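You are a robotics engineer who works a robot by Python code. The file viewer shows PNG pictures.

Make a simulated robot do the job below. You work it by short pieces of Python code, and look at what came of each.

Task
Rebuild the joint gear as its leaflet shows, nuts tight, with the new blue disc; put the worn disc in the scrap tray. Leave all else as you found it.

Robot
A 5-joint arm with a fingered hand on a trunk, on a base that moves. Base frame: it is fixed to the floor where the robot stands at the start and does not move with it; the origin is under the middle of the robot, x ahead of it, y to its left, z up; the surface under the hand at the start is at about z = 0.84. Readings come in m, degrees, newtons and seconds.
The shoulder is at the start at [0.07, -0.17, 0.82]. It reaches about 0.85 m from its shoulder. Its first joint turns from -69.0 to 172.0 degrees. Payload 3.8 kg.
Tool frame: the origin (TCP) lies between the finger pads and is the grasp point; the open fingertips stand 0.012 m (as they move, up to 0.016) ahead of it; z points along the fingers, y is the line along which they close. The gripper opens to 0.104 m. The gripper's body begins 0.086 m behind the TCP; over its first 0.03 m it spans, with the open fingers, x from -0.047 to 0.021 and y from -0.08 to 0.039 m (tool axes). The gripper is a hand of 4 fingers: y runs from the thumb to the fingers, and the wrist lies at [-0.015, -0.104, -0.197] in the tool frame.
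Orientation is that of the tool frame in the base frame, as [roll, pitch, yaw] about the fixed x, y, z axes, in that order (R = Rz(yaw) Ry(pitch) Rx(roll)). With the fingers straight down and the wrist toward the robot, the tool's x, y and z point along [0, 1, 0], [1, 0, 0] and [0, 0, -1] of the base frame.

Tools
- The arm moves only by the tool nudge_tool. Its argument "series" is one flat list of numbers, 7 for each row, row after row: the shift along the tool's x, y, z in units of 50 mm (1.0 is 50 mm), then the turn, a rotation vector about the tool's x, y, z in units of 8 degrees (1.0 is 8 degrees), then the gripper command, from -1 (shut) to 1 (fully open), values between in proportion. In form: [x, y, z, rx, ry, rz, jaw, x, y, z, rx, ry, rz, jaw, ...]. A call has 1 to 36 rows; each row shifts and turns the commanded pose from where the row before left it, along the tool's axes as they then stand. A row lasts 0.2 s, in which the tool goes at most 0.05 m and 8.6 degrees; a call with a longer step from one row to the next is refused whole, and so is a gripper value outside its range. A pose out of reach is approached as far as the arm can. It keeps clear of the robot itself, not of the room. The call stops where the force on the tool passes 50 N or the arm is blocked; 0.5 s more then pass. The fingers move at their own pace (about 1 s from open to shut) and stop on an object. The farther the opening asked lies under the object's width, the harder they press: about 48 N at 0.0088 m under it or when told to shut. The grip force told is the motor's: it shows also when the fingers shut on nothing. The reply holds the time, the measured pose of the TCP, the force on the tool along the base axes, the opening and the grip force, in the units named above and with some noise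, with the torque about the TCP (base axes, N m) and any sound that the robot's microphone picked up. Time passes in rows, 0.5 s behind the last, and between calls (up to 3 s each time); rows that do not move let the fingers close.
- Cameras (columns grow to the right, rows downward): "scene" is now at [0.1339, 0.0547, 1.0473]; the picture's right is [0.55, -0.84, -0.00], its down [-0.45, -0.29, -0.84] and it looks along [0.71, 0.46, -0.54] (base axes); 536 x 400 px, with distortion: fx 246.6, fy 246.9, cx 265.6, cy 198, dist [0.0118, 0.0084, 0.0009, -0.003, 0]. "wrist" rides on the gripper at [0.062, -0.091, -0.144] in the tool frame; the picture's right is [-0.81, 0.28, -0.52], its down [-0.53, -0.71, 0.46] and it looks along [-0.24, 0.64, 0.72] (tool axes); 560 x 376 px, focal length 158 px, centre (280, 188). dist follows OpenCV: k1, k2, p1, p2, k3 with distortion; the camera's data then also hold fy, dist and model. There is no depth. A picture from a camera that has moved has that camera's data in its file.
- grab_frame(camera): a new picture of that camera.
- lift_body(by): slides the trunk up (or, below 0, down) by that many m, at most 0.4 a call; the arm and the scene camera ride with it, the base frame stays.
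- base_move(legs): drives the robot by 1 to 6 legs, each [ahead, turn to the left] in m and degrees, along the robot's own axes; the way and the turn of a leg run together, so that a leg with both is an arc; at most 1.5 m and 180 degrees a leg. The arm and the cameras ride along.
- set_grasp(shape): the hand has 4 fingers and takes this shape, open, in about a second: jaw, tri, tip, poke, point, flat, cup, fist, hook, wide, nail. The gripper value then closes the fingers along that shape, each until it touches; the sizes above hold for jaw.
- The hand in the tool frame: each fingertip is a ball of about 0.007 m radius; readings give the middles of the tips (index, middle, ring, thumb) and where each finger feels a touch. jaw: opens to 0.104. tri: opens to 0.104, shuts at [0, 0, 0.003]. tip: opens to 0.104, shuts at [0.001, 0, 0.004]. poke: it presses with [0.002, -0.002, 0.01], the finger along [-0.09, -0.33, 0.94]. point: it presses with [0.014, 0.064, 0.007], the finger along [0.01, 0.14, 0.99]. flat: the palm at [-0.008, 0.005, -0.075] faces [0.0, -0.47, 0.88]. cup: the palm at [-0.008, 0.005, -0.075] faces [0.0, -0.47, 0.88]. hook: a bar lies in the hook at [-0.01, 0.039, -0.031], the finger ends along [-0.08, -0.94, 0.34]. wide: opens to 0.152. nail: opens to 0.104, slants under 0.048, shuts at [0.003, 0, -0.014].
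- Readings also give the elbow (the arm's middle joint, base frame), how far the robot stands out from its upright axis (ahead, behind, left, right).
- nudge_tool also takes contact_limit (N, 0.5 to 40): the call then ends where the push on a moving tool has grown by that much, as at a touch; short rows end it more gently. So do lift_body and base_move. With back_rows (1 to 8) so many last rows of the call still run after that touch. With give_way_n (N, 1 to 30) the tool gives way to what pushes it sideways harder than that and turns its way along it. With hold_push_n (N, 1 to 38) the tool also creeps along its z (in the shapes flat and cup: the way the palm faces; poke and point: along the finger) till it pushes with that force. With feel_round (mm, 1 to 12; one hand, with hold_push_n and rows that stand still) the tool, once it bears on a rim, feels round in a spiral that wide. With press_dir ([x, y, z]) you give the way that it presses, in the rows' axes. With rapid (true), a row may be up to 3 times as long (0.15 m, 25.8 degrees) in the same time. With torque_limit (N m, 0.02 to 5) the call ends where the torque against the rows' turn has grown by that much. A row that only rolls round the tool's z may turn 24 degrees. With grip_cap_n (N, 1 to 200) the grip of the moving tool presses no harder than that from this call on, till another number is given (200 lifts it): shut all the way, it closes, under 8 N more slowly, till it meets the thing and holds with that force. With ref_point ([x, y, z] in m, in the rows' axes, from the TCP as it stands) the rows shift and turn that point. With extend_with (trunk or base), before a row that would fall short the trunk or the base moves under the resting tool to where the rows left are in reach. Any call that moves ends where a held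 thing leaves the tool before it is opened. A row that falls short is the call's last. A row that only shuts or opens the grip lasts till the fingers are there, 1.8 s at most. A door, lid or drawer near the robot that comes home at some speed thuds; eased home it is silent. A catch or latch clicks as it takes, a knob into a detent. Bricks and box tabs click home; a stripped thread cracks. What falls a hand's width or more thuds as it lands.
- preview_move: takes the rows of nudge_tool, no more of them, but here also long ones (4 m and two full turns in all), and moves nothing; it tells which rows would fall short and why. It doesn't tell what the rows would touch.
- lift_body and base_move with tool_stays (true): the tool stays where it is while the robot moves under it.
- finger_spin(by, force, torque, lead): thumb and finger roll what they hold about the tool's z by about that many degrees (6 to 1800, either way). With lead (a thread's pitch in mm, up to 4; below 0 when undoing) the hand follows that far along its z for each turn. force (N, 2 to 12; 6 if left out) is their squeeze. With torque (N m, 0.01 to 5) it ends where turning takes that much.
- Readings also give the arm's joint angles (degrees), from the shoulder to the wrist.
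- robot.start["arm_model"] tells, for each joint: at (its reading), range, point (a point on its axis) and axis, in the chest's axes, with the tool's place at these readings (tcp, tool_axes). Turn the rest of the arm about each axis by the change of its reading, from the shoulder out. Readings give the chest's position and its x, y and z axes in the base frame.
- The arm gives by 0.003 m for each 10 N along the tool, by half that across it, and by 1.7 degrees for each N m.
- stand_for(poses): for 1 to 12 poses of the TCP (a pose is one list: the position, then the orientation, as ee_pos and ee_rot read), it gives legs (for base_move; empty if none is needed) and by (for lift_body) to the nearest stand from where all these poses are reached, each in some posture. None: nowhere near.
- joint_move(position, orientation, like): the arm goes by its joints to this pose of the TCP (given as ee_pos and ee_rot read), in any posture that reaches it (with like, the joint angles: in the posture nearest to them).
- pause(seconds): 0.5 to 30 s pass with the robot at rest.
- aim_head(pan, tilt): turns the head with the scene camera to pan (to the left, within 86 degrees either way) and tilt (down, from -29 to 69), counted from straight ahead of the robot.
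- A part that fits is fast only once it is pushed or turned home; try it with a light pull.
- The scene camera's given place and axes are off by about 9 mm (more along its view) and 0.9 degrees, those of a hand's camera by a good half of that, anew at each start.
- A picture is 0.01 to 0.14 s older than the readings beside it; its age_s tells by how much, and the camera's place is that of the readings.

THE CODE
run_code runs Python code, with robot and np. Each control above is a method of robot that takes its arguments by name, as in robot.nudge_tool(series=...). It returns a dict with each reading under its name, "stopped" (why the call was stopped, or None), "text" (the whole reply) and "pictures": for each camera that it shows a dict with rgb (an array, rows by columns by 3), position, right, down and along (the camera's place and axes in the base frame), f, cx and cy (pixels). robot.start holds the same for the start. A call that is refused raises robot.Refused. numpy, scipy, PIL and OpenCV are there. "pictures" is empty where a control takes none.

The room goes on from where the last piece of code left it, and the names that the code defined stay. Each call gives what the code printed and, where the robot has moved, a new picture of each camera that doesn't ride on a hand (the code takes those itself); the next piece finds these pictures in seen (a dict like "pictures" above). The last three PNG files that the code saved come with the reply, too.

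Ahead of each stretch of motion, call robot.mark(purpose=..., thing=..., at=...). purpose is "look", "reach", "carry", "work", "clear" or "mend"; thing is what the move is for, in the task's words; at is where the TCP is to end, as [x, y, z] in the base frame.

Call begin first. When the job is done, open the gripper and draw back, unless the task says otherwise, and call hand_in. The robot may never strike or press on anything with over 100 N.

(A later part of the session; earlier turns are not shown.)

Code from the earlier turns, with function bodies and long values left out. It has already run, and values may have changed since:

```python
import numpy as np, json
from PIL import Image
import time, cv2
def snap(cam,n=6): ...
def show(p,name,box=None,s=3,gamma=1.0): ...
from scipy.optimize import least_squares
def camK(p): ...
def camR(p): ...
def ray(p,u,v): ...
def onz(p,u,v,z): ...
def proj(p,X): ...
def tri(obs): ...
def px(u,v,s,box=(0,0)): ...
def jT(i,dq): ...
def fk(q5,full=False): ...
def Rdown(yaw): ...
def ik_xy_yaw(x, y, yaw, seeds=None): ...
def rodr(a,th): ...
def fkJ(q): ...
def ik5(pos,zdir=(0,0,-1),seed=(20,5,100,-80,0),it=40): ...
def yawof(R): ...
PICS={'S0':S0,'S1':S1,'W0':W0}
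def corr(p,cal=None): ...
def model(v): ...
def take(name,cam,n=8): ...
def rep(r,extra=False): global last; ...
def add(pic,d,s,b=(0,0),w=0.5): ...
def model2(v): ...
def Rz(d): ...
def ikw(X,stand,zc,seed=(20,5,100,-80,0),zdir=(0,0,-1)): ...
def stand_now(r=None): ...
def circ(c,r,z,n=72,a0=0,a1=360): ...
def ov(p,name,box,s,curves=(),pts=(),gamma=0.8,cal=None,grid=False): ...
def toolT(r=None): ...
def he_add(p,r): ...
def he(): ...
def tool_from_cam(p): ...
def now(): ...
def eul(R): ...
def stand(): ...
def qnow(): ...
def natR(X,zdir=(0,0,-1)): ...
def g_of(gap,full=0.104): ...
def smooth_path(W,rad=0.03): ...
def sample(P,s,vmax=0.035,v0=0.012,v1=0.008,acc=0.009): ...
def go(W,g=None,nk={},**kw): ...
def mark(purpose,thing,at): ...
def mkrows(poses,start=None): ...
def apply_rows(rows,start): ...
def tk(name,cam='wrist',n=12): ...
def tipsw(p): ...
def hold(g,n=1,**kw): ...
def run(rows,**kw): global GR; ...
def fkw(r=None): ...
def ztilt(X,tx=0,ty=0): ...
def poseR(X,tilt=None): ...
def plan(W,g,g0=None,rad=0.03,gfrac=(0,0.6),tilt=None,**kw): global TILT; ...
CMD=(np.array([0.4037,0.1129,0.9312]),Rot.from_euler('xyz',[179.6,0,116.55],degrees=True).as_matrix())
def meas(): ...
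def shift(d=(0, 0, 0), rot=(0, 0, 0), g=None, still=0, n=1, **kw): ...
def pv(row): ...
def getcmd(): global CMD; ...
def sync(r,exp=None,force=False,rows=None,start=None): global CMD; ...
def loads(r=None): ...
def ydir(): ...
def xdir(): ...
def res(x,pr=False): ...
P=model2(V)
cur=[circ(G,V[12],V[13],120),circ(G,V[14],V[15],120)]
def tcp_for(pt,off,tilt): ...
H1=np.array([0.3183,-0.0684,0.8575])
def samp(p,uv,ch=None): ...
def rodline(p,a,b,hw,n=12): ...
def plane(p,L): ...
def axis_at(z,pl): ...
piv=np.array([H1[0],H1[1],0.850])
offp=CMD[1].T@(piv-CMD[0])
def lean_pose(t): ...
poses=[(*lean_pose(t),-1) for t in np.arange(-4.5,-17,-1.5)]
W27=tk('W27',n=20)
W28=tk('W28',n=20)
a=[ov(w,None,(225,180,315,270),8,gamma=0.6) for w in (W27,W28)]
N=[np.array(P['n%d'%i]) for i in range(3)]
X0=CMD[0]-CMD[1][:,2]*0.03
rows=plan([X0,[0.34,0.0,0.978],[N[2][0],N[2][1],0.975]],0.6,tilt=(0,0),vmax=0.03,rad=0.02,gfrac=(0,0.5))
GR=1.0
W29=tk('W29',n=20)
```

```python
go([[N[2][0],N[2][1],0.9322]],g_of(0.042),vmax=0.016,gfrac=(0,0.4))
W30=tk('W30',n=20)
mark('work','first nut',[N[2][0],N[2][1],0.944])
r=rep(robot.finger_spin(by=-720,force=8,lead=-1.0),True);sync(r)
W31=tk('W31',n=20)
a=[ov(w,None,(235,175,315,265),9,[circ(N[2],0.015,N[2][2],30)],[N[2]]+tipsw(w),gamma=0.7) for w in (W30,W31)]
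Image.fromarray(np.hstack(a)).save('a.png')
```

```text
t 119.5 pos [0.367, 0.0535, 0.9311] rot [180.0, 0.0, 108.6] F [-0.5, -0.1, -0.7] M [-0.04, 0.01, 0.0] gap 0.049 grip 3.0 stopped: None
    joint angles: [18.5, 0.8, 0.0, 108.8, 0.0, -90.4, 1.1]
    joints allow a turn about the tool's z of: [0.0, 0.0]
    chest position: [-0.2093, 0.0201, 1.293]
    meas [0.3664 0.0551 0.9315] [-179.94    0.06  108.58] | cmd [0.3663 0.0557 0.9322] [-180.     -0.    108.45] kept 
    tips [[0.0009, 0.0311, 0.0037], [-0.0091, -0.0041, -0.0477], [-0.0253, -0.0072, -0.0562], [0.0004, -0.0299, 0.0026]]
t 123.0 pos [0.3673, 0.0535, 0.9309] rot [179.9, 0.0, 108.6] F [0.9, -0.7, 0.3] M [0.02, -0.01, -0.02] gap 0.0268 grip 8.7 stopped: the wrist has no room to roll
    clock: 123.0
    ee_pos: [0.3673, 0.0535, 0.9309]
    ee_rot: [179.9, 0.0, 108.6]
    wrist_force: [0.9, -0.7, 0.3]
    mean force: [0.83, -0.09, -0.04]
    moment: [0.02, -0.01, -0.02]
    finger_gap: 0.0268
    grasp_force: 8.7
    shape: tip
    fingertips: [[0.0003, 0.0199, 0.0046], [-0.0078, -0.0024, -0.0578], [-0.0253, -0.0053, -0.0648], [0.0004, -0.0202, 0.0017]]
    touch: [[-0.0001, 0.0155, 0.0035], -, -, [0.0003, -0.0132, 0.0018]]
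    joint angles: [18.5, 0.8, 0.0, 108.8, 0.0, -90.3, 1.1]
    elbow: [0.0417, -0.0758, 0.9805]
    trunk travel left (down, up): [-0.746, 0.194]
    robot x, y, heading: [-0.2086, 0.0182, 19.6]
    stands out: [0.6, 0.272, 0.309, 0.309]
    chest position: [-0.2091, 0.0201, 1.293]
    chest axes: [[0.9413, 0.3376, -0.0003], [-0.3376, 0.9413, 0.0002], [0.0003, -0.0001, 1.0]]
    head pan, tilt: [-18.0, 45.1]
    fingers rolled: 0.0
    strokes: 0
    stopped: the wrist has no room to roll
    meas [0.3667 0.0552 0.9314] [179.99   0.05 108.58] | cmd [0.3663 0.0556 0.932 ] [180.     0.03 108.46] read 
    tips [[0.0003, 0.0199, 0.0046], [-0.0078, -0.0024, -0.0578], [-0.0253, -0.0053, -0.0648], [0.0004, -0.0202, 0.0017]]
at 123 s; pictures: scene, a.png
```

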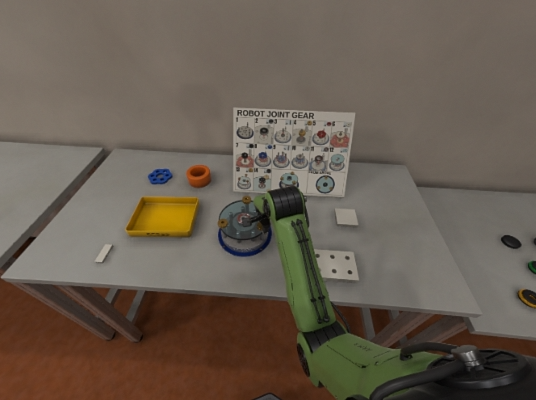

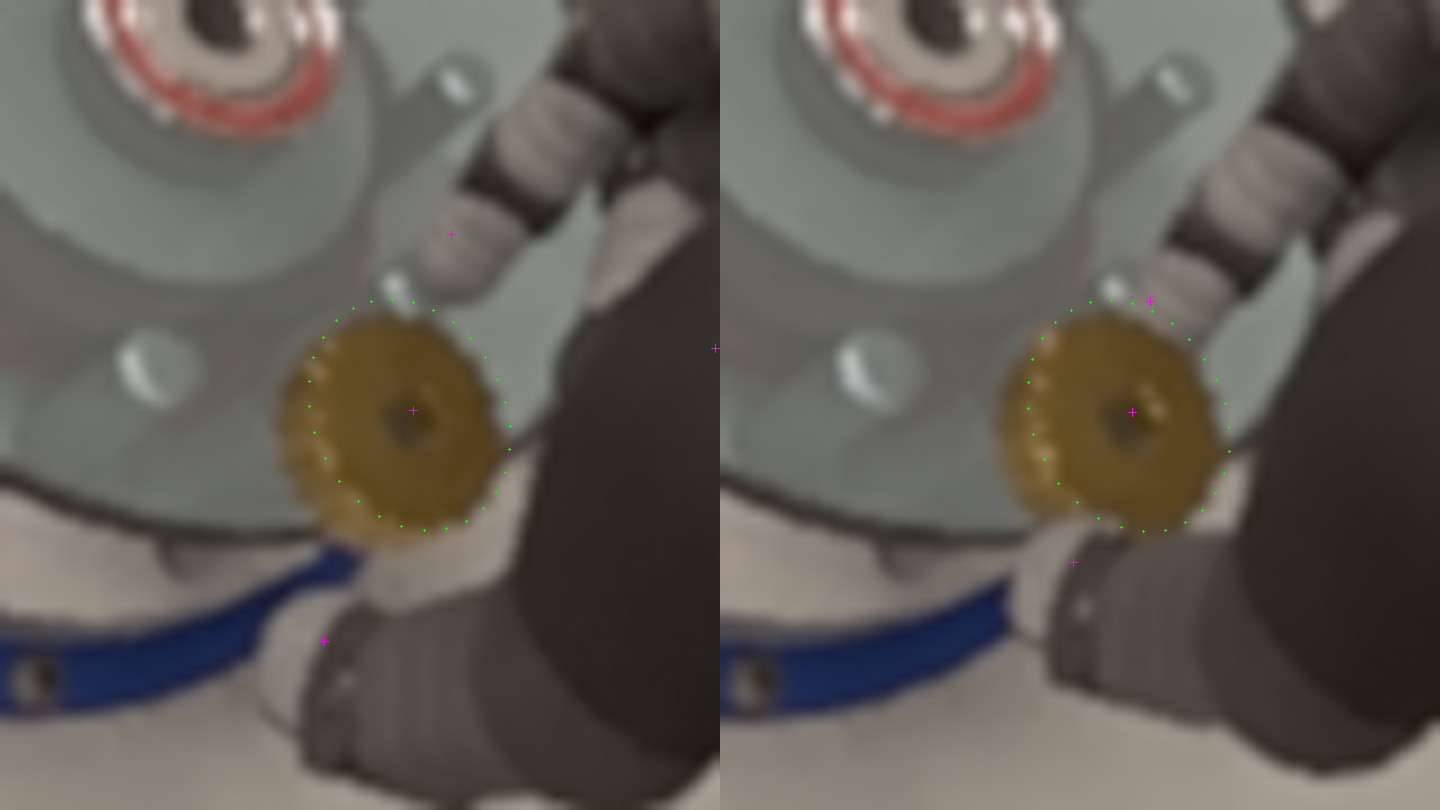

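```python
r=rep(robot.finger_spin(by=-90,force=12));sync(r)
W32=tk('W32',n=20)
a=[ov(w,None,(235,175,315,265),9,gamma=0.7) for w in (W31,W32)]
Image.fromarray(np.hstack(a)).save('a.png')
```

```text
t 130.0 pos [0.367, 0.0532, 0.9311] rot [180.0, 0.0, 108.6] F [0.7, -0.6, 0.5] M [0.02, 0.01, -0.02] gap 0.0349 grip 0.1 stopped: None
    joint angles: [18.5, 0.8, 0.0, 108.9, 0.0, -90.4, 1.1]
    chest position: [-0.2093, 0.0201, 1.293]
    fingers rolled: -90.0
    strokes: 3
    meas [0.3663 0.0549 0.9317] [-179.98    0.06  108.58] | cmd [0.3664 0.0556 0.932 ] [180.     0.02 108.48] read 
    tips [[0.002, 0.0239, 0.0042], [-0.0083, -0.0032, -0.0511], [-0.0248, -0.0057, -0.0596], [-0.0008, -0.025, 0.003]]
at 130 s; pictures: scene, a.png
```

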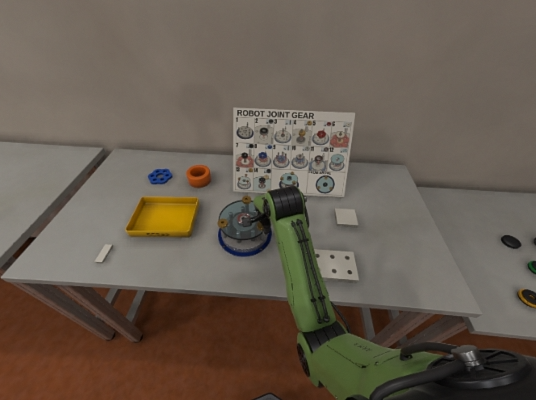

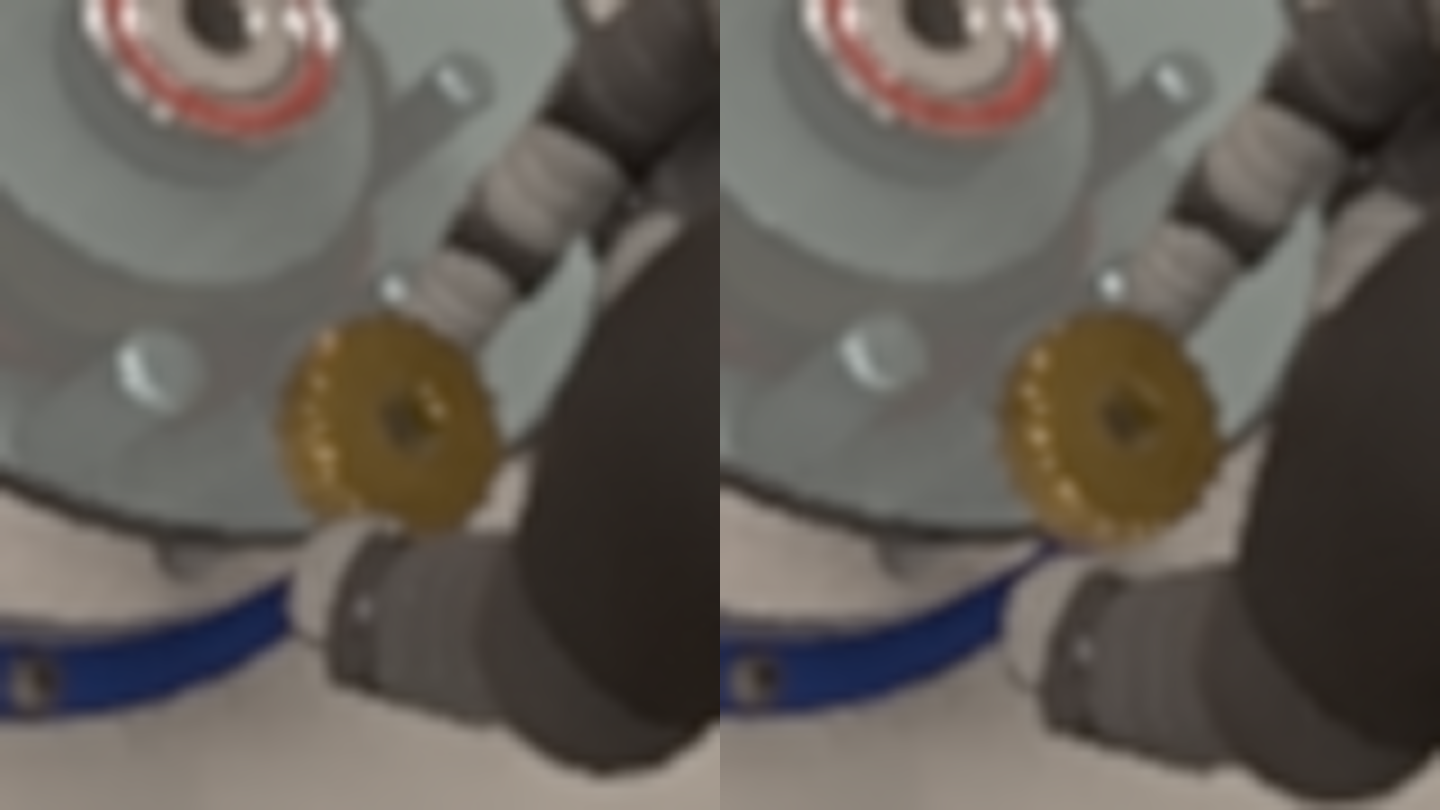

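```python
t=time.time()
r=rep(robot.finger_spin(by=-360,force=12));print(time.time()-t);sync(r)
W33=tk('W33',n=20)
a=[ov(w,None,(235,175,315,265),9,[circ(N[2],0.015,N[2][2],30)],gamma=0.7) for w in (W32,W33)]
Image.fromarray(np.hstack(a)).save('a.png')
```

```text
t 152.7 pos [0.3669, 0.0535, 0.931] rot [180.0, 0.0, 108.6] F [0.2, -0.8, 0.7] M [0.0, -0.02, 0.01] gap 0.0371 grip 0.0 stopped: None
    mean force: [0.29, -0.38, 0.14]
    joint angles: [18.5, 0.8, 0.0, 108.9, 0.0, -90.4, 1.1]
    chest position: [-0.2093, 0.02, 1.293]
    fingers rolled: -363.0
    strokes: 10
37.20331931114197
    meas [0.3663 0.0551 0.9317] [-179.97    0.06  108.59] | cmd [0.3664 0.0555 0.932 ] [179.99   0.01 108.48] read 
    tips [[0.0025, 0.0237, 0.0031], [-0.0091, -0.0029, -0.05], [-0.0248, -0.0057, -0.0596], [-0.0022, -0.0234, 0.0014]]
at 153 s; pictures: scene, a.png
```

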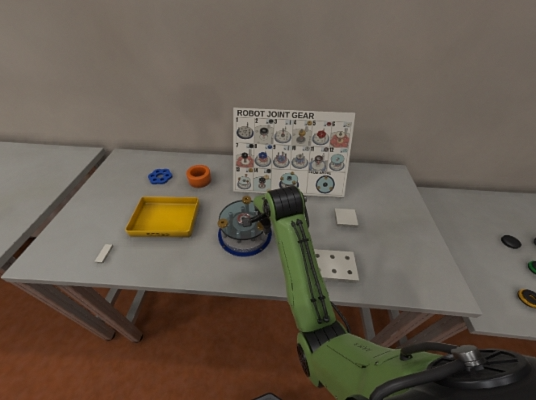

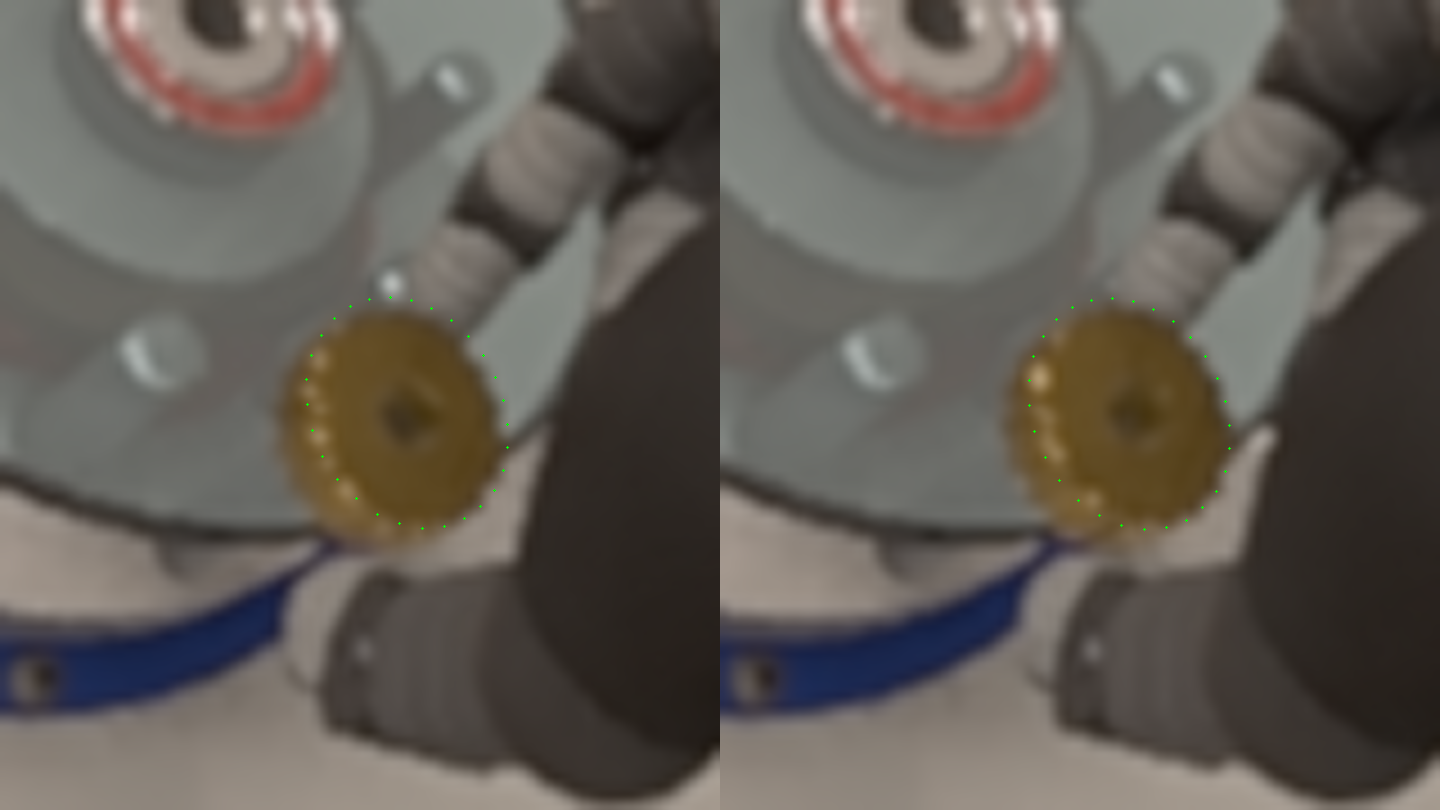

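```python
def goldmask(p):
    a=p['rgb'];s=a.sum(2)+1e-3
    return (a[...,0]-a[...,2])/s
def nut_fit(p,c0,rN=0.0145,h=0.009,free=(0,1,2),show_=False):
    # fit silhouette of a knurled nut (top centre c) to the colour edge
    c=corr(p);gm=cv2.GaussianBlur(goldmask(p).astype(np.float32),(0,0),0.6)
    def hull(cc):
        uv=proj(c,np.r_[circ(cc,rN,cc[2],60),circ(cc,rN,cc[2]-h,60)]).astype(np.float32)
        return cv2.convexHull(uv)[:,0,:]
    cc=np.array(c0,float)
    for it in range(3):
        H=hull(cc);ctr=H.mean(0);E=[]
        for k in range(len(H)):
            n=H[k]-ctr;n=n/np.linalg.norm(n);s=np.linspace(-3,3,31);v=samp(p,H[k]+s[:,None]*n,gm)
            if v[:4].mean()>0.22 and v[-4:].mean()<0.16:
                mid=(v[:4].mean()+v[-4:].mean())/2;j=np.where(v<mid)[0][0]
                E.append(H[k]+n*(s[j-1]+(v[j-1]-mid)/(v[j-1]-v[j])*0.2))
        def f(x):
            q=cc.copy();q[list(free)]=x;Hh=hull(q).reshape(-1,1,2)
            return [cv2.pointPolygonTest(Hh,(float(e[0]),float(e[1])),True) for e in E]
        s_=least_squares(f,cc[list(free)],diff_step=2e-4,loss='soft_l1',f_scale=0.4);cc[list(free)]=s_.x
    return cc,len(E),np.std(s_.fun),np.mean(s_.fun)
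for w in (W30,W31,W32,W33): print(nut_fit(w,N[2],free=(0,1)),nut_fit(w,N[2],free=(2,))[0])
r=rep(robot.finger_spin(by=-720,force=12,lead=-1.25));sync(r)
```

```text
(array([0.3644, 0.0554, 0.9322]), 61, np.float64(0.31519441962903993), np.float64(0.6481026472039936)) [0.3663 0.0557 0.9294]
(array([0.3643, 0.0553, 0.9322]), 52, np.float64(0.3583318566315904), np.float64(0.6241362729312843)) [0.3663 0.0557 0.9299]
(array([0.3652, 0.0555, 0.9322]), 61, np.float64(0.25392648338769047), np.float64(0.6075269745408921)) [0.3663 0.0557 0.9302]
(array([0.3662, 0.0551, 0.9322]), 61, np.float64(0.2633279026211169), np.float64(0.5461938064792202)) [0.3663 0.0557 0.9317]
t 155.9 pos [0.3671, 0.0533, 0.9308] rot [179.9, 0.0, 108.6] F [0.4, 0.0, -0.2] M [0.04, -0.02, 0.0] gap 0.0229 grip 11.6 stopped: the wrist has no room to roll
    mean force: [0.21, -0.35, -0.04]
    touch: [[-0.0002, 0.0145, 0.0041], -, -, [-0.0001, -0.0131, 0.0031]]
    joint angles: [18.4, 0.8, 0.0, 108.8, 0.0, -90.3, 1.1]
    chest position: [-0.2092, 0.02, 1.293]
    fingers rolled: 0.0
    strokes: 0
    stopped: the wrist has no room to roll
    meas [0.3663 0.0549 0.9311] [-179.98    0.06  108.58] | cmd [0.3662 0.0556 0.932 ] [180.     0.03 108.45] read 
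    tips [[0.0004, 0.0197, 0.004], [-0.008, -0.0022, -0.0582], [-0.0248, -0.0043, -0.0658], [-0.0003, -0.0197, 0.0029]]
at 156 s; pictures: scene
```

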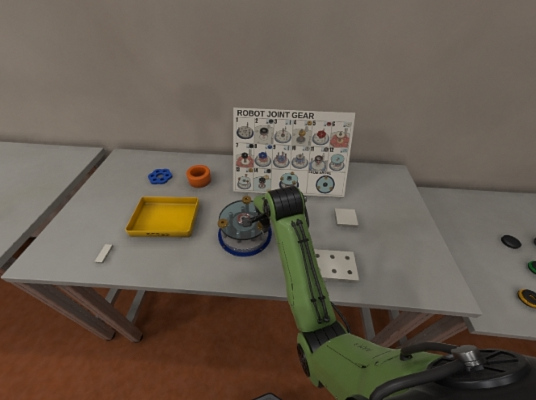

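```python
def nut_z(i,name=None,z0=None):
    w=tk(name or 'tmp',n=10)
    c=N[i].copy();c[2]=z0 if z0 else CMD[0][2]
    f=nut_fit(w,c,rN=0.0139,free=(2,));return f[0][2],w
def spin(by,force=12,**kw):
    global GR
    r=rep(robot.finger_spin(by=by,force=force,**kw));GR=g_of(r['finger_gap']);return r
print(nut_z(2)[0])
GR=-1
for k in range(2):
    shift((0,0,0.002),g=g_of(0.036))
    spin(-400);print('nut z',nut_z(2)[0])
w=PICS['tmp'];ov(w,'a.png',(235,175,315,265),9,[circ(N[2],0.0139,N[2][2],30)],gamma=0.7);
```

```text
0.9327173394486024
t 156.6 pos [0.3666, 0.0561, 0.9345] rot [179.9, 0.0, 108.6] F [0.0, 0.3, -0.2] M [-0.01, -0.01, 0.02] gap 0.0269 grip 0.2 stopped: None
    joint angles: [18.7, 0.8, 0.0, 109.0, 0.0, -90.7, 1.1]
    joints allow a turn about the tool's z of: [0.0, 0.0]
    chest position: [-0.2094, 0.02, 1.293]
    meas [0.3667 0.056  0.9339] [179.95   0.06 108.61] | cmd [0.3662 0.0556 0.934 ] [180.     0.03 108.45] kept 
    tips [[0.0008, 0.022, 0.0042], [-0.008, -0.0022, -0.0582], [-0.0248, -0.0043, -0.0658], [-0.0002, -0.0218, 0.0028]]
t 179.5 pos [0.3661, 0.0562, 0.9341] rot [180.0, -0.1, 108.6] F [-0.5, -0.4, -0.5] M [0.0, 0.0, -0.02] gap 0.0336 grip 0.0 stopped: None
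    mean force: [0.5, -0.25, 0.11]
    joint angles: [18.6, 0.8, 0.0, 109.1, 0.0, -90.8, 1.1]
    chest position: [-0.2093, 0.0201, 1.293]
    fingers rolled: -399.0
    strokes: 10
nut z 0.9335524940526739
t 180.0 pos [0.3656, 0.0558, 0.9356] rot [179.9, -0.1, 108.6] F [-0.1, -0.4, -0.7] M [0.0, -0.01, -0.01] gap 0.0345 grip 0.1 stopped: None
    joint angles: [18.8, 0.8, 0.0, 109.3, 0.0, -91.1, 1.1]
    joints allow a turn about the tool's z of: [0.0, 0.0]
    chest position: [-0.2093, 0.0201, 1.293]
    meas [0.3661 0.0559 0.9357] [179.96  -0.01 108.57] | cmd [0.3662 0.0556 0.936 ] [180.     0.03 108.45] kept 
    tips [[-0.0006, 0.0251, 0.0039], [-0.0086, -0.0028, -0.0472], [-0.0248, -0.0076, -0.0553], [0.0001, -0.026, 0.0037]]
t 202.8 pos [0.3655, 0.0556, 0.9354] rot [180.0, 0.0, 108.6] F [0.1, 0.1, -0.5] M [0.02, -0.02, -0.01] gap 0.0348 grip 0.0 stopped: None
    mean force: [0.73, 0.17, 0.1]
    joint angles: [18.8, 0.8, 0.0, 109.2, 0.0, -91.1, 1.1]
    chest position: [-0.2093, 0.02, 1.293]
    fingers rolled: -400.0
    strokes: 10
nut z 0.9357342448413921
at 203 s; pictures: scene, a.png
```

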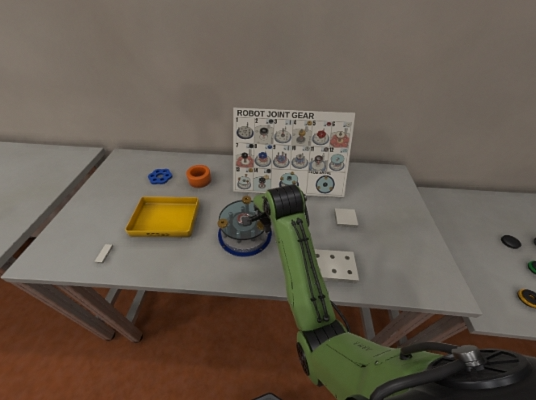

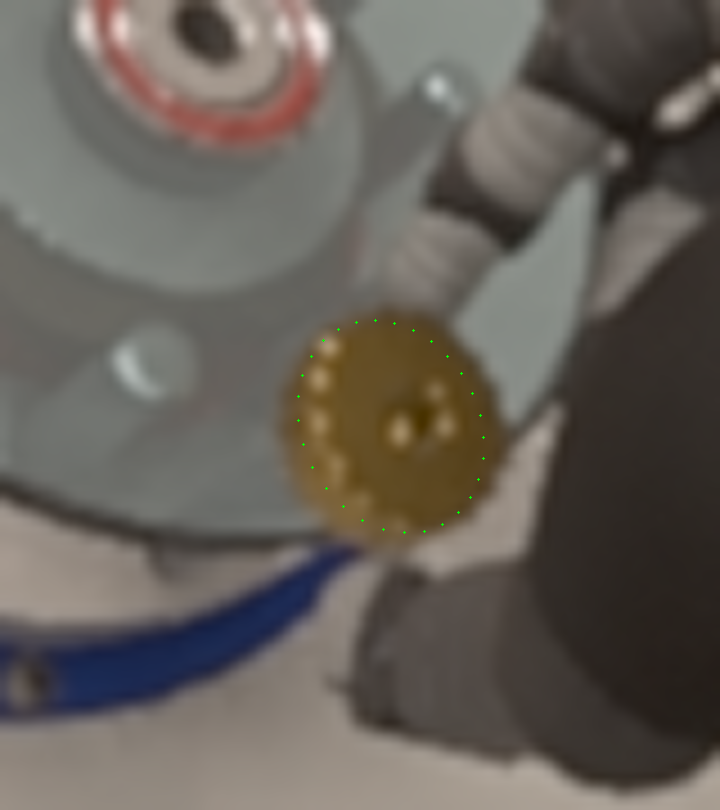

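```python
def pulltest(dz=0.003):
    rows=[0,0,0,0,0,0,-1]+mkrows([(CMD[0]+[0,0,dz*t],CMD[1],-1) for t in (0.5,1)])+[0,0,0,0,0,0,-1]*3
    r=run(rows,grip_cap_n=10);return r['mean force'][2]
print(pulltest())
```

```text
t 204.9 pos [0.367, 0.056, 0.938] rot [180.0, 0.0, 108.6] F [0.7, 0.9, 0.8] M [0.0, -0.01, 0.0] gap 0.0268 grip 10.4 stopped: None
    mean force: [-0.05, 0.07, -0.36]
    touch: [[0.0001, 0.0152, 0.004], -, -, [0.0009, -0.0132, 0.0033]]
    joint angles: [19.1, 0.8, 0.0, 109.5, 0.0, -91.6, 1.1]
    joints allow a turn about the tool's z of: [0.0, 0.0]
    chest position: [-0.2093, 0.0201, 1.293]
    meas [0.3665 0.056  0.9379] [179.99   0.03 108.58] | cmd [0.3662 0.0556 0.939 ] [180.     0.03 108.45] kept 
    tips [[0.0012, 0.0199, 0.0044], [-0.0078, -0.0026, -0.0586], [-0.0247, -0.0052, -0.0663], [-0.0003, -0.0194, 0.0028]]
-0.36
at 205 s; pictures: scene
```

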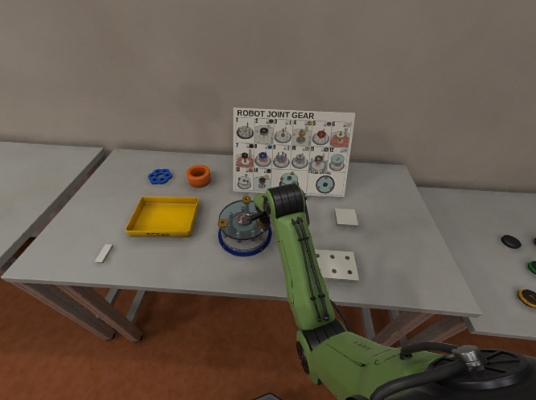

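```python
print('nut z',nut_z(2)[0])
shift((0,0,0.014),n=4,contact_limit=4)
z,w=nut_z(2,'W34');print('nut z',z)
ov(w,'a.png',(215,165,315,265),9,gamma=0.7);
```

```text
nut z 0.9367294247999988
t 206.1 pos [0.3663, 0.0547, 0.9551] rot [179.9, 0.0, 108.6] F [0.7, 0.5, -1.4] M [0.0, 0.02, 0.0] gap 0.0268 grip 10.6 stopped: None
    touch: [[0.0, 0.0142, 0.0044], -, -, [0.0006, -0.0135, 0.0032]]
    joint angles: [20.5, 0.8, 0.0, 110.9, 0.0, -94.4, 1.1]
    joints allow a turn about the tool's z of: [0.0, 0.0]
    chest position: [-0.2092, 0.0201, 1.293]
    meas [0.3663 0.0552 0.954 ] [179.96   0.05 108.58] | cmd [0.3662 0.0556 0.953 ] [180.     0.03 108.45] kept 
    tips [[0.0012, 0.0199, 0.0044], [-0.0087, -0.0024, -0.0587], [-0.0248, -0.0041, -0.0661], [-0.0003, -0.0194, 0.0028]]
nut z 0.9539238320761841
at 206 s; pictures: scene, a.png
```

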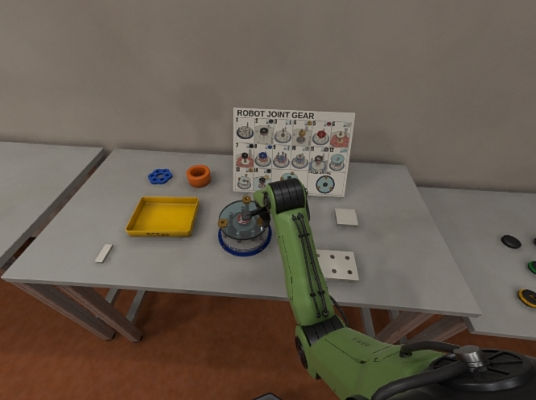

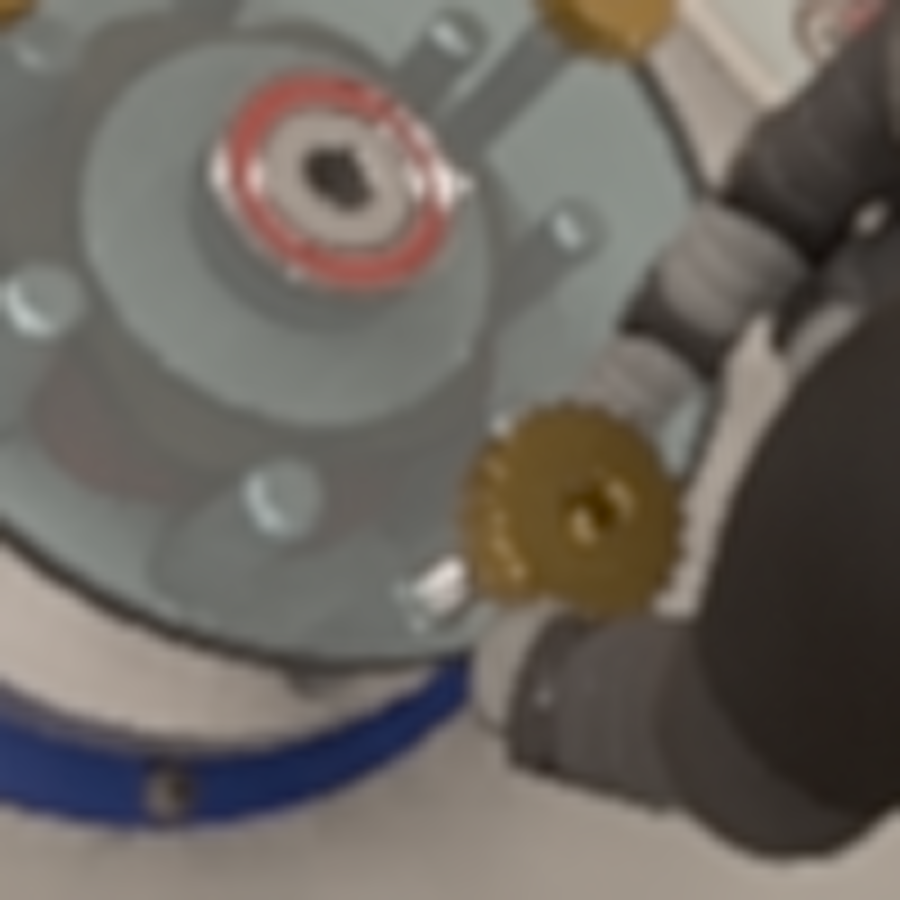

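```python
ZT=0.8408
PARK={2:np.array([0.515,-0.095]),0:np.array([0.515,-0.005]),1:np.array([0.515,-0.05])}
PARKZ={}
def park_nut(i,via):
    q=PARK[i];mark('carry',{2:'first nut',0:'second nut',1:'third nut'}[i],[q[0],q[1],0.855])
    go(via+[[q[0],q[1],0.90],[q[0],q[1],0.864]],vmax=0.036,rad=0.04)
    go([[q[0],q[1],0.850]],nk=dict(contact_limit=2),vmax=0.003,v0=0.003,v1=0.003)
    PARKZ[i]=(meas()[0],CMD[0].copy());
park_nut(2,[[0.40,0.0,0.958]])
w=tk('W35',n=12);ov(w,'a.png',(215,165,315,265),9,gamma=0.7);
```

```text
t 208.6 pos [0.5159, -0.0959, 0.8643] rot [179.9, -0.1, 79.1] F [0.7, 1.2, -0.7] M [-0.01, -0.01, 0.02] gap 0.0261 grip 10.1 stopped: None
    touch: [[0.0001, 0.0148, 0.0043], -, -, [0.0021, -0.0153, 0.0028]]
    joint angles: [31.6, 17.8, 0.0, 68.9, 0.0, -67.6, 25.8]
    joints allow a turn about the tool's z of: [0.0, 0.0]
    chest position: [-0.2091, 0.0201, 1.293]
    meas [ 0.5162 -0.0949  0.8642] [179.98  -0.12  79.12] | cmd [ 0.515 -0.095  0.864] [180.    -0.    79.23] kept 
    tips [[0.0012, 0.0199, 0.0044], [-0.0087, -0.0024, -0.0587], [-0.0248, -0.0041, -0.0661], [0.0007, -0.0186, 0.0024]]
t 210.4 pos [0.5154, -0.0959, 0.8528] rot [179.9, -0.1, 79.7] F [-0.6, 0.0, 1.2] M [0.01, 0.03, 0.0] gap 0.0257 grip 10.2 stopped: stopped in row 5: the force on the tool changed by as much as was asked; the commanded pose now lies on the row's line, as far along as the tool got
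    touch: [[0.0002, 0.0154, 0.0043], -, -, [0.002, -0.0144, 0.0034]]
    joint angles: [31.4, 17.5, 0.0, 66.8, 0.0, -65.2, 25.5]
    joints allow a turn about the tool's z of: [0.0, 0.0]
    chest position: [-0.2095, 0.0201, 1.293]
    stopped in row 5: the force on the tool changed by as much as was asked; the commanded pose now lies on the row's line, as far along as the tool got
    meas [ 0.5157 -0.0953  0.8522] [179.99  -0.14  79.6 ] | cmd [ 0.5154 -0.095   0.852 ] [180.     0.    79.63] read 
    tips [[0.0012, 0.0199, 0.0044], [-0.0087, -0.0024, -0.0587], [-0.0248, -0.0041, -0.0661], [0.0007, -0.0186, 0.0024]]
at 210 s; pictures: scene, a.png
```

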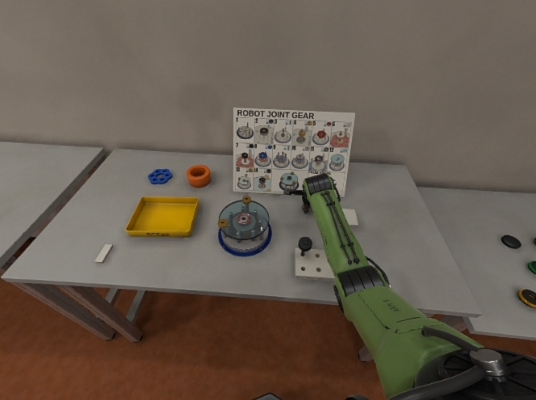

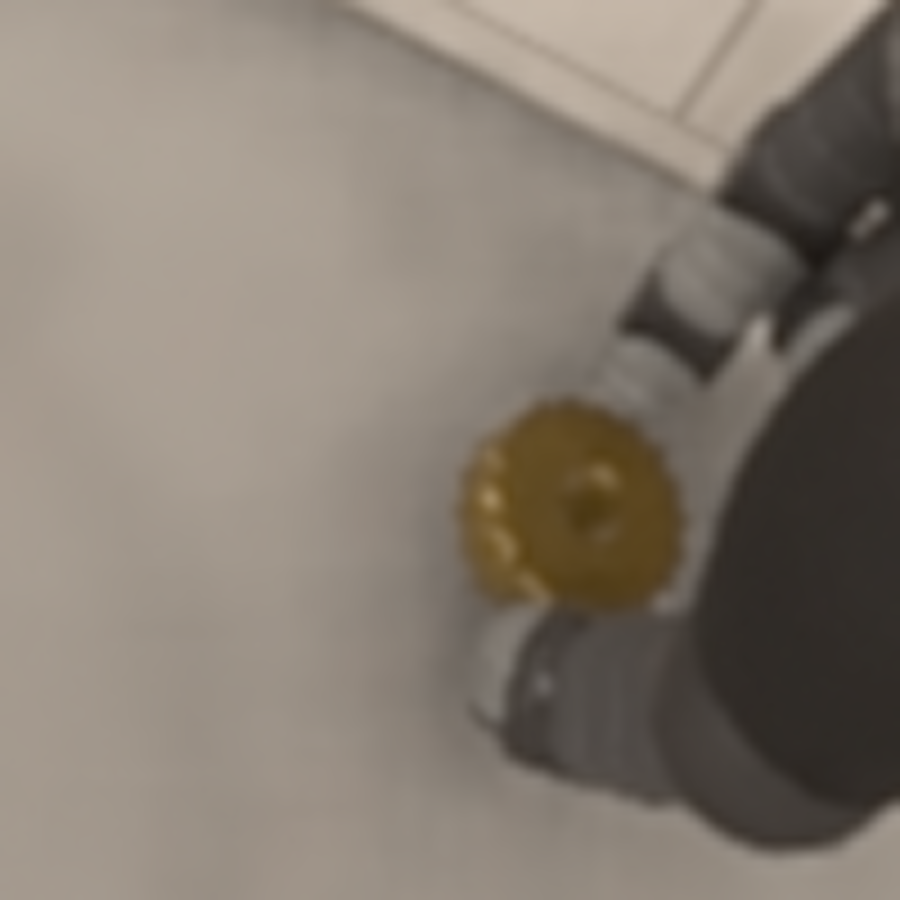

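```python
def release_and(W,gap=0.042,gap0=0.034,**kw):
    global GR
    GR=g_of(gap0)
    return run([0,0,0,0,0,0,GR]+plan(W,g_of(gap),**kw))
mark('reach','second nut',[N[0][0],N[0][1],0.9325])
q=CMD[0]
release_and([[q[0],q[1],0.90],[0.495,0.0,0.965],[N[0][0],N[0][1],0.968],[N[0][0],N[0][1],0.9505]],rad=0.03,vmax=0.036)
w=tk('W36',n=12);ov(w,'a.png',(140,120,360,340),5,cur+[circ(n,0.014,n[2],30) for n in N[:2]],N+tipsw(w),gamma=0.7)
s=tk('S36','scene',n=12);ov(s,'b.png',(205,165,365,290),7,gamma=0.7);
```

```text
t 213.4 pos [0.4689, 0.1079, 0.9494] rot [180.0, 0.1, 111.4] F [0.1, 0.5, -0.7] M [-0.04, 0.03, 0.02] gap 0.0426 grip 0.0 stopped: None
    joint angles: [37.3, -0.9, 0.0, 80.3, 0.0, -80.7, -1.4]
    joints allow a turn about the tool's z of: [0.0, 0.0]
    chest position: [-0.2092, 0.0199, 1.293]
    meas [0.4687 0.1085 0.9491] [-179.95    0.09  111.35] | cmd [0.469  0.1093 0.9505] [180.     0.   111.25] kept 
    tips [[-0.0004, 0.0281, 0.0043], [-0.0082, -0.0035, -0.0465], [-0.0251, -0.007, -0.0545], [0.0007, -0.0293, 0.003]]
at 213 s; pictures: scene, a.png, b.png
```

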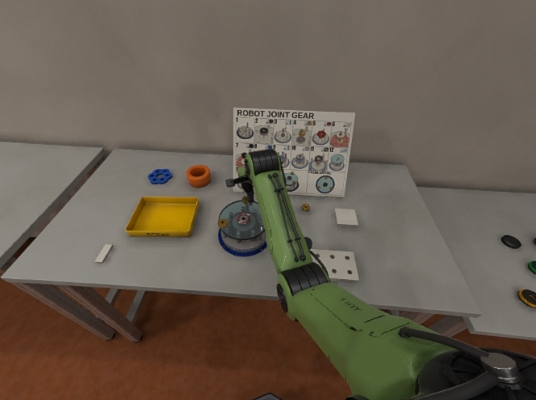

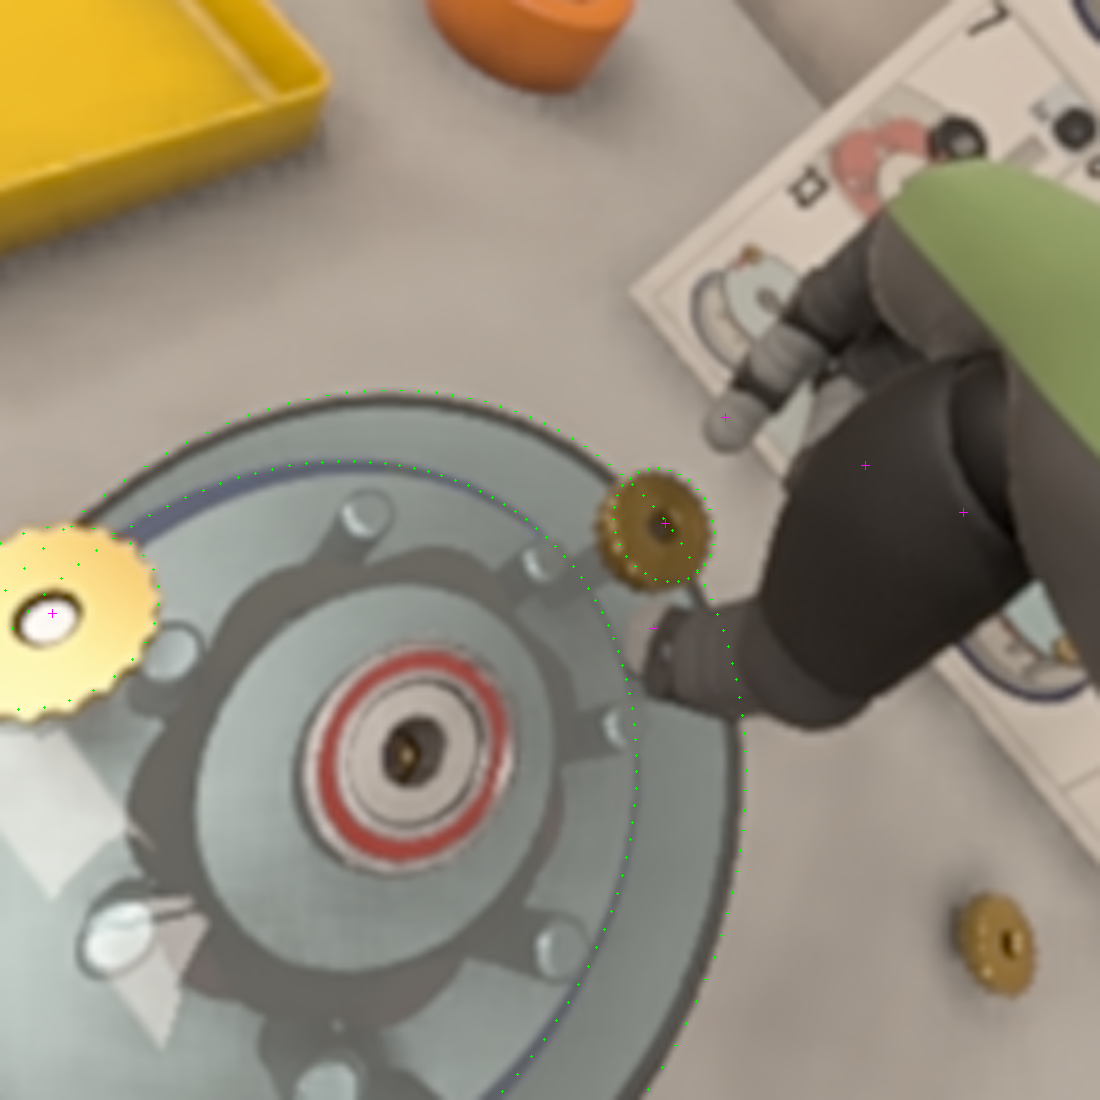

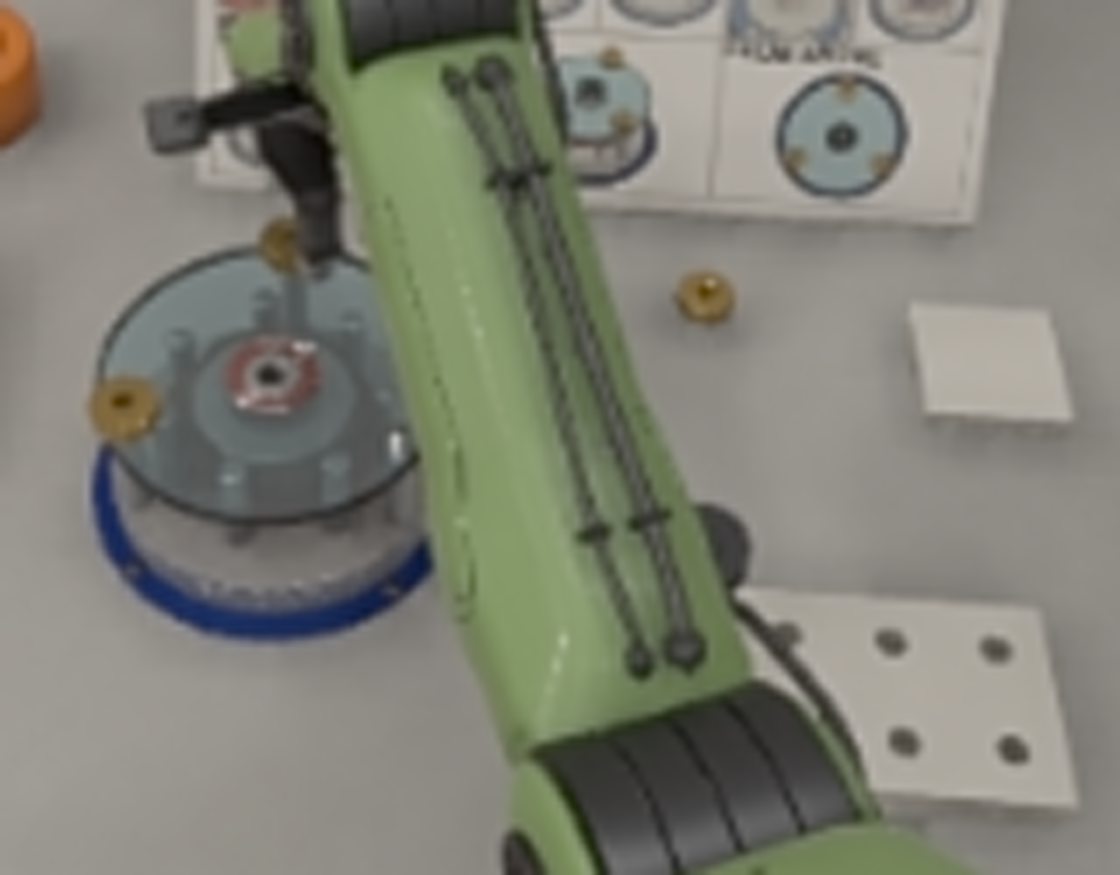

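```python
go([[N[0][0],N[0][1]+0.0003,0.9332]],vmax=0.01)
mark('work','second nut',[N[0][0],N[0][1],0.95])
def undo(i,seq=(-420,-420,-380)):
    for k,by in enumerate(seq):
        if k: shift((0,0,0.0018))
        z0=nut_z(i)[0];r=spin(by);z1=nut_z(i)[0];print('  nut z %.4f -> %.4f'%(z0,z1))
        if r['stopped']: break
undo(0)
w=PICS['tmp'];ov(w,'a.png',(215,165,315,265),9,gamma=0.7);
```

```text
t 214.3 pos [0.4684, 0.1082, 0.9323] rot [179.9, 0.1, 111.4] F [-0.6, 0.2, 0.3] M [0.0, -0.01, -0.01] gap 0.0426 grip 0.0 stopped: None
    joint angles: [36.2, -0.9, 0.0, 78.9, 0.0, -78.1, -1.3]
    joints allow a turn about the tool's z of: [0.0, 0.0]
    chest position: [-0.2093, 0.0201, 1.293]
    meas [0.4683 0.1094 0.9323] [179.98   0.05 111.37] | cmd [0.469  0.1096 0.9332] [180.    -0.   111.32] kept 
    tips [[-0.0004, 0.0281, 0.0043], [-0.0082, -0.0035, -0.0465], [-0.0251, -0.007, -0.0545], [0.0007, -0.0293, 0.003]]
t 241.3 pos [0.4687, 0.1082, 0.9322] rot [179.9, 0.1, 111.4] F [0.3, 0.8, 0.1] M [0.01, -0.03, -0.01] gap 0.0353 grip 0.0 stopped: None
    mean force: [-0.07, -0.24, -0.03]
    joint angles: [36.2, -0.9, 0.0, 78.8, 0.0, -78.0, -1.3]
    chest position: [-0.2093, 0.0201, 1.293]
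    fingers rolled: -423.0
    strokes: 12
  nut z 0.9286 -> 0.9310
t 241.8 pos [0.4678, 0.1084, 0.9343] rot [179.9, 0.1, 111.3] F [0.4, 0.8, 0.2] M [0.03, 0.03, -0.03] gap 0.0354 grip 0.0 stopped: None
    joint angles: [36.3, -0.9, 0.0, 78.9, 0.0, -78.3, -1.3]
    joints allow a turn about the tool's z of: [0.0, 0.0]
    chest position: [-0.2093, 0.0201, 1.293]
    meas [0.4682 0.1087 0.934 ] [-180.      0.06  111.31] | cmd [0.469  0.1096 0.935 ] [180.    -0.   111.32] kept 
    tips [[0.0003, 0.0234, 0.004], [-0.0088, -0.0047, -0.0472], [-0.0242, -0.0068, -0.0553], [0.0005, -0.0256, 0.0028]]
t 266.5 pos [0.4678, 0.1084, 0.9344] rot [179.9, 0.1, 111.3] F [-0.1, -0.1, -0.4] M [0.0, 0.01, 0.03] gap 0.0354 grip 0.1 stopped: None
    mean force: [1.0, -0.19, 0.03]
    joint angles: [36.4, -0.9, 0.0, 78.9, 0.0, -78.3, -1.3]
    chest position: [-0.2093, 0.0201, 1.293]
    fingers rolled: -418.0
    strokes: 11
  nut z 0.9324 -> 0.9342
t 267.0 pos [0.4689, 0.1082, 0.9365] rot [179.9, 0.0, 111.4] F [0.1, 0.3, -0.1] M [-0.02, -0.01, -0.04] gap 0.0364 grip 0.2 stopped: None
    joint angles: [36.5, -0.9, 0.0, 79.1, 0.0, -78.7, -1.3]
    joints allow a turn about the tool's z of: [0.0, 0.0]
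    chest position: [-0.2093, 0.0201, 1.293]
    meas [0.4689 0.109  0.9363] [179.99   0.01 111.35] | cmd [0.469  0.1096 0.9368] [180.    -0.   111.32] kept 
    tips [[-0.0001, 0.0251, 0.0046], [-0.009, -0.0037, -0.0475], [-0.0243, -0.0074, -0.0542], [-0.0003, -0.0253, 0.0019]]
t 289.8 pos [0.4692, 0.1084, 0.9362] rot [179.9, 0.0, 111.3] F [-0.5, 0.0, 0.9] M [-0.01, -0.01, 0.01] gap 0.0335 grip 0.1 stopped: None
    mean force: [0.13, -0.27, 0.03]
    joint angles: [36.6, -1.0, 0.0, 78.9, 0.0, -78.6, -1.3]
    chest position: [-0.2093, 0.0201, 1.293]
    fingers rolled: -384.0
    strokes: 10
  nut z 0.9345 -> 0.9360
at 290 s; pictures: scene, a.png
```

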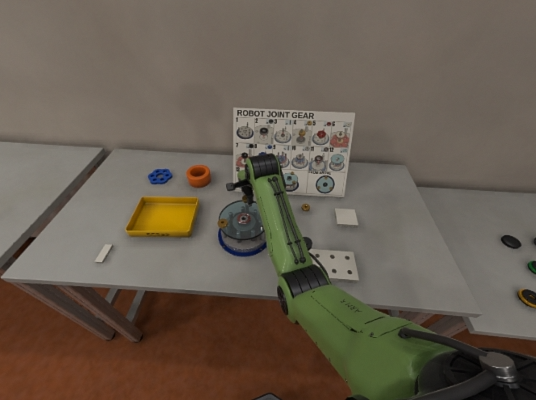

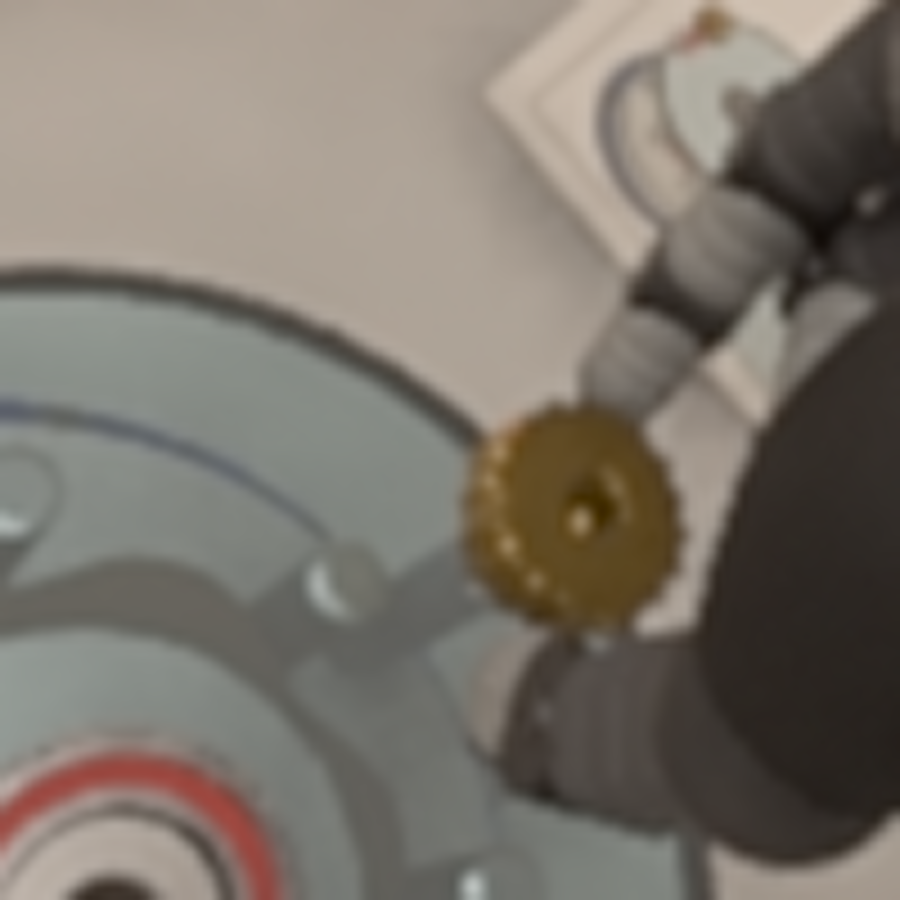

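```python
def lift_nut():
    hold(-1,1,grip_cap_n=10)
    return shift((0,0,0.018),n=5,contact_limit=3.5)
r=lift_nut()
z,w=nut_z(0,'W37');print('nut z',z)
ov(w,'a.png',(140,120,360,340),5,gamma=0.7);
```

```text
t 291.1 pos [0.4693, 0.1103, 0.9362] rot [179.9, 0.0, 111.4] F [-1.2, -1.0, 0.4] M [-0.03, -0.03, -0.02] gap 0.0252 grip 10.3 stopped: None
    mean force: [0.05, -0.05, 0.01]
    touch: [[0.0013, 0.0155, 0.0039], -, -, [-0.0004, -0.0126, 0.0028]]
    joint angles: [36.5, -1.0, 0.0, 79.0, 0.0, -78.5, -1.3]
    joints allow a turn about the tool's z of: [0.0, 0.0]
    chest position: [-0.2092, 0.0201, 1.293]
    meas [0.4691 0.1103 0.936 ] [179.96  -0.03 111.37] | cmd [0.469  0.1096 0.9368] [180.    -0.   111.32] kept 
    tips [[0.0006, 0.0208, 0.0039], [-0.0074, -0.0027, -0.0526], [-0.0259, -0.0067, -0.0612], [0.0001, -0.0188, 0.0031]]
t 292.5 pos [0.4695, 0.1099, 0.9562] rot [179.9, 0.0, 111.4] F [0.6, 0.1, -0.8] M [0.01, 0.01, 0.03] gap 0.0251 grip 9.9 stopped: None
    touch: [[0.0011, 0.0161, 0.0042], -, -, [0.0001, -0.0122, 0.0031]]
    joint angles: [37.8, -1.0, 0.0, 80.7, 0.0, -81.5, -1.3]
    joints allow a turn about the tool's z of: [0.0, 0.0]
    chest position: [-0.2092, 0.0201, 1.293]
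    meas [0.4697 0.1106 0.9557] [179.91   0.01 111.38] | cmd [0.469  0.1096 0.9548] [180.    -0.   111.32] kept 
    tips [[0.0006, 0.0208, 0.0039], [-0.0075, -0.002, -0.0587], [-0.0244, -0.0052, -0.065], [0.0001, -0.0188, 0.0031]]
nut z 0.9559371385392241
at 293 s; pictures: scene, a.png
```

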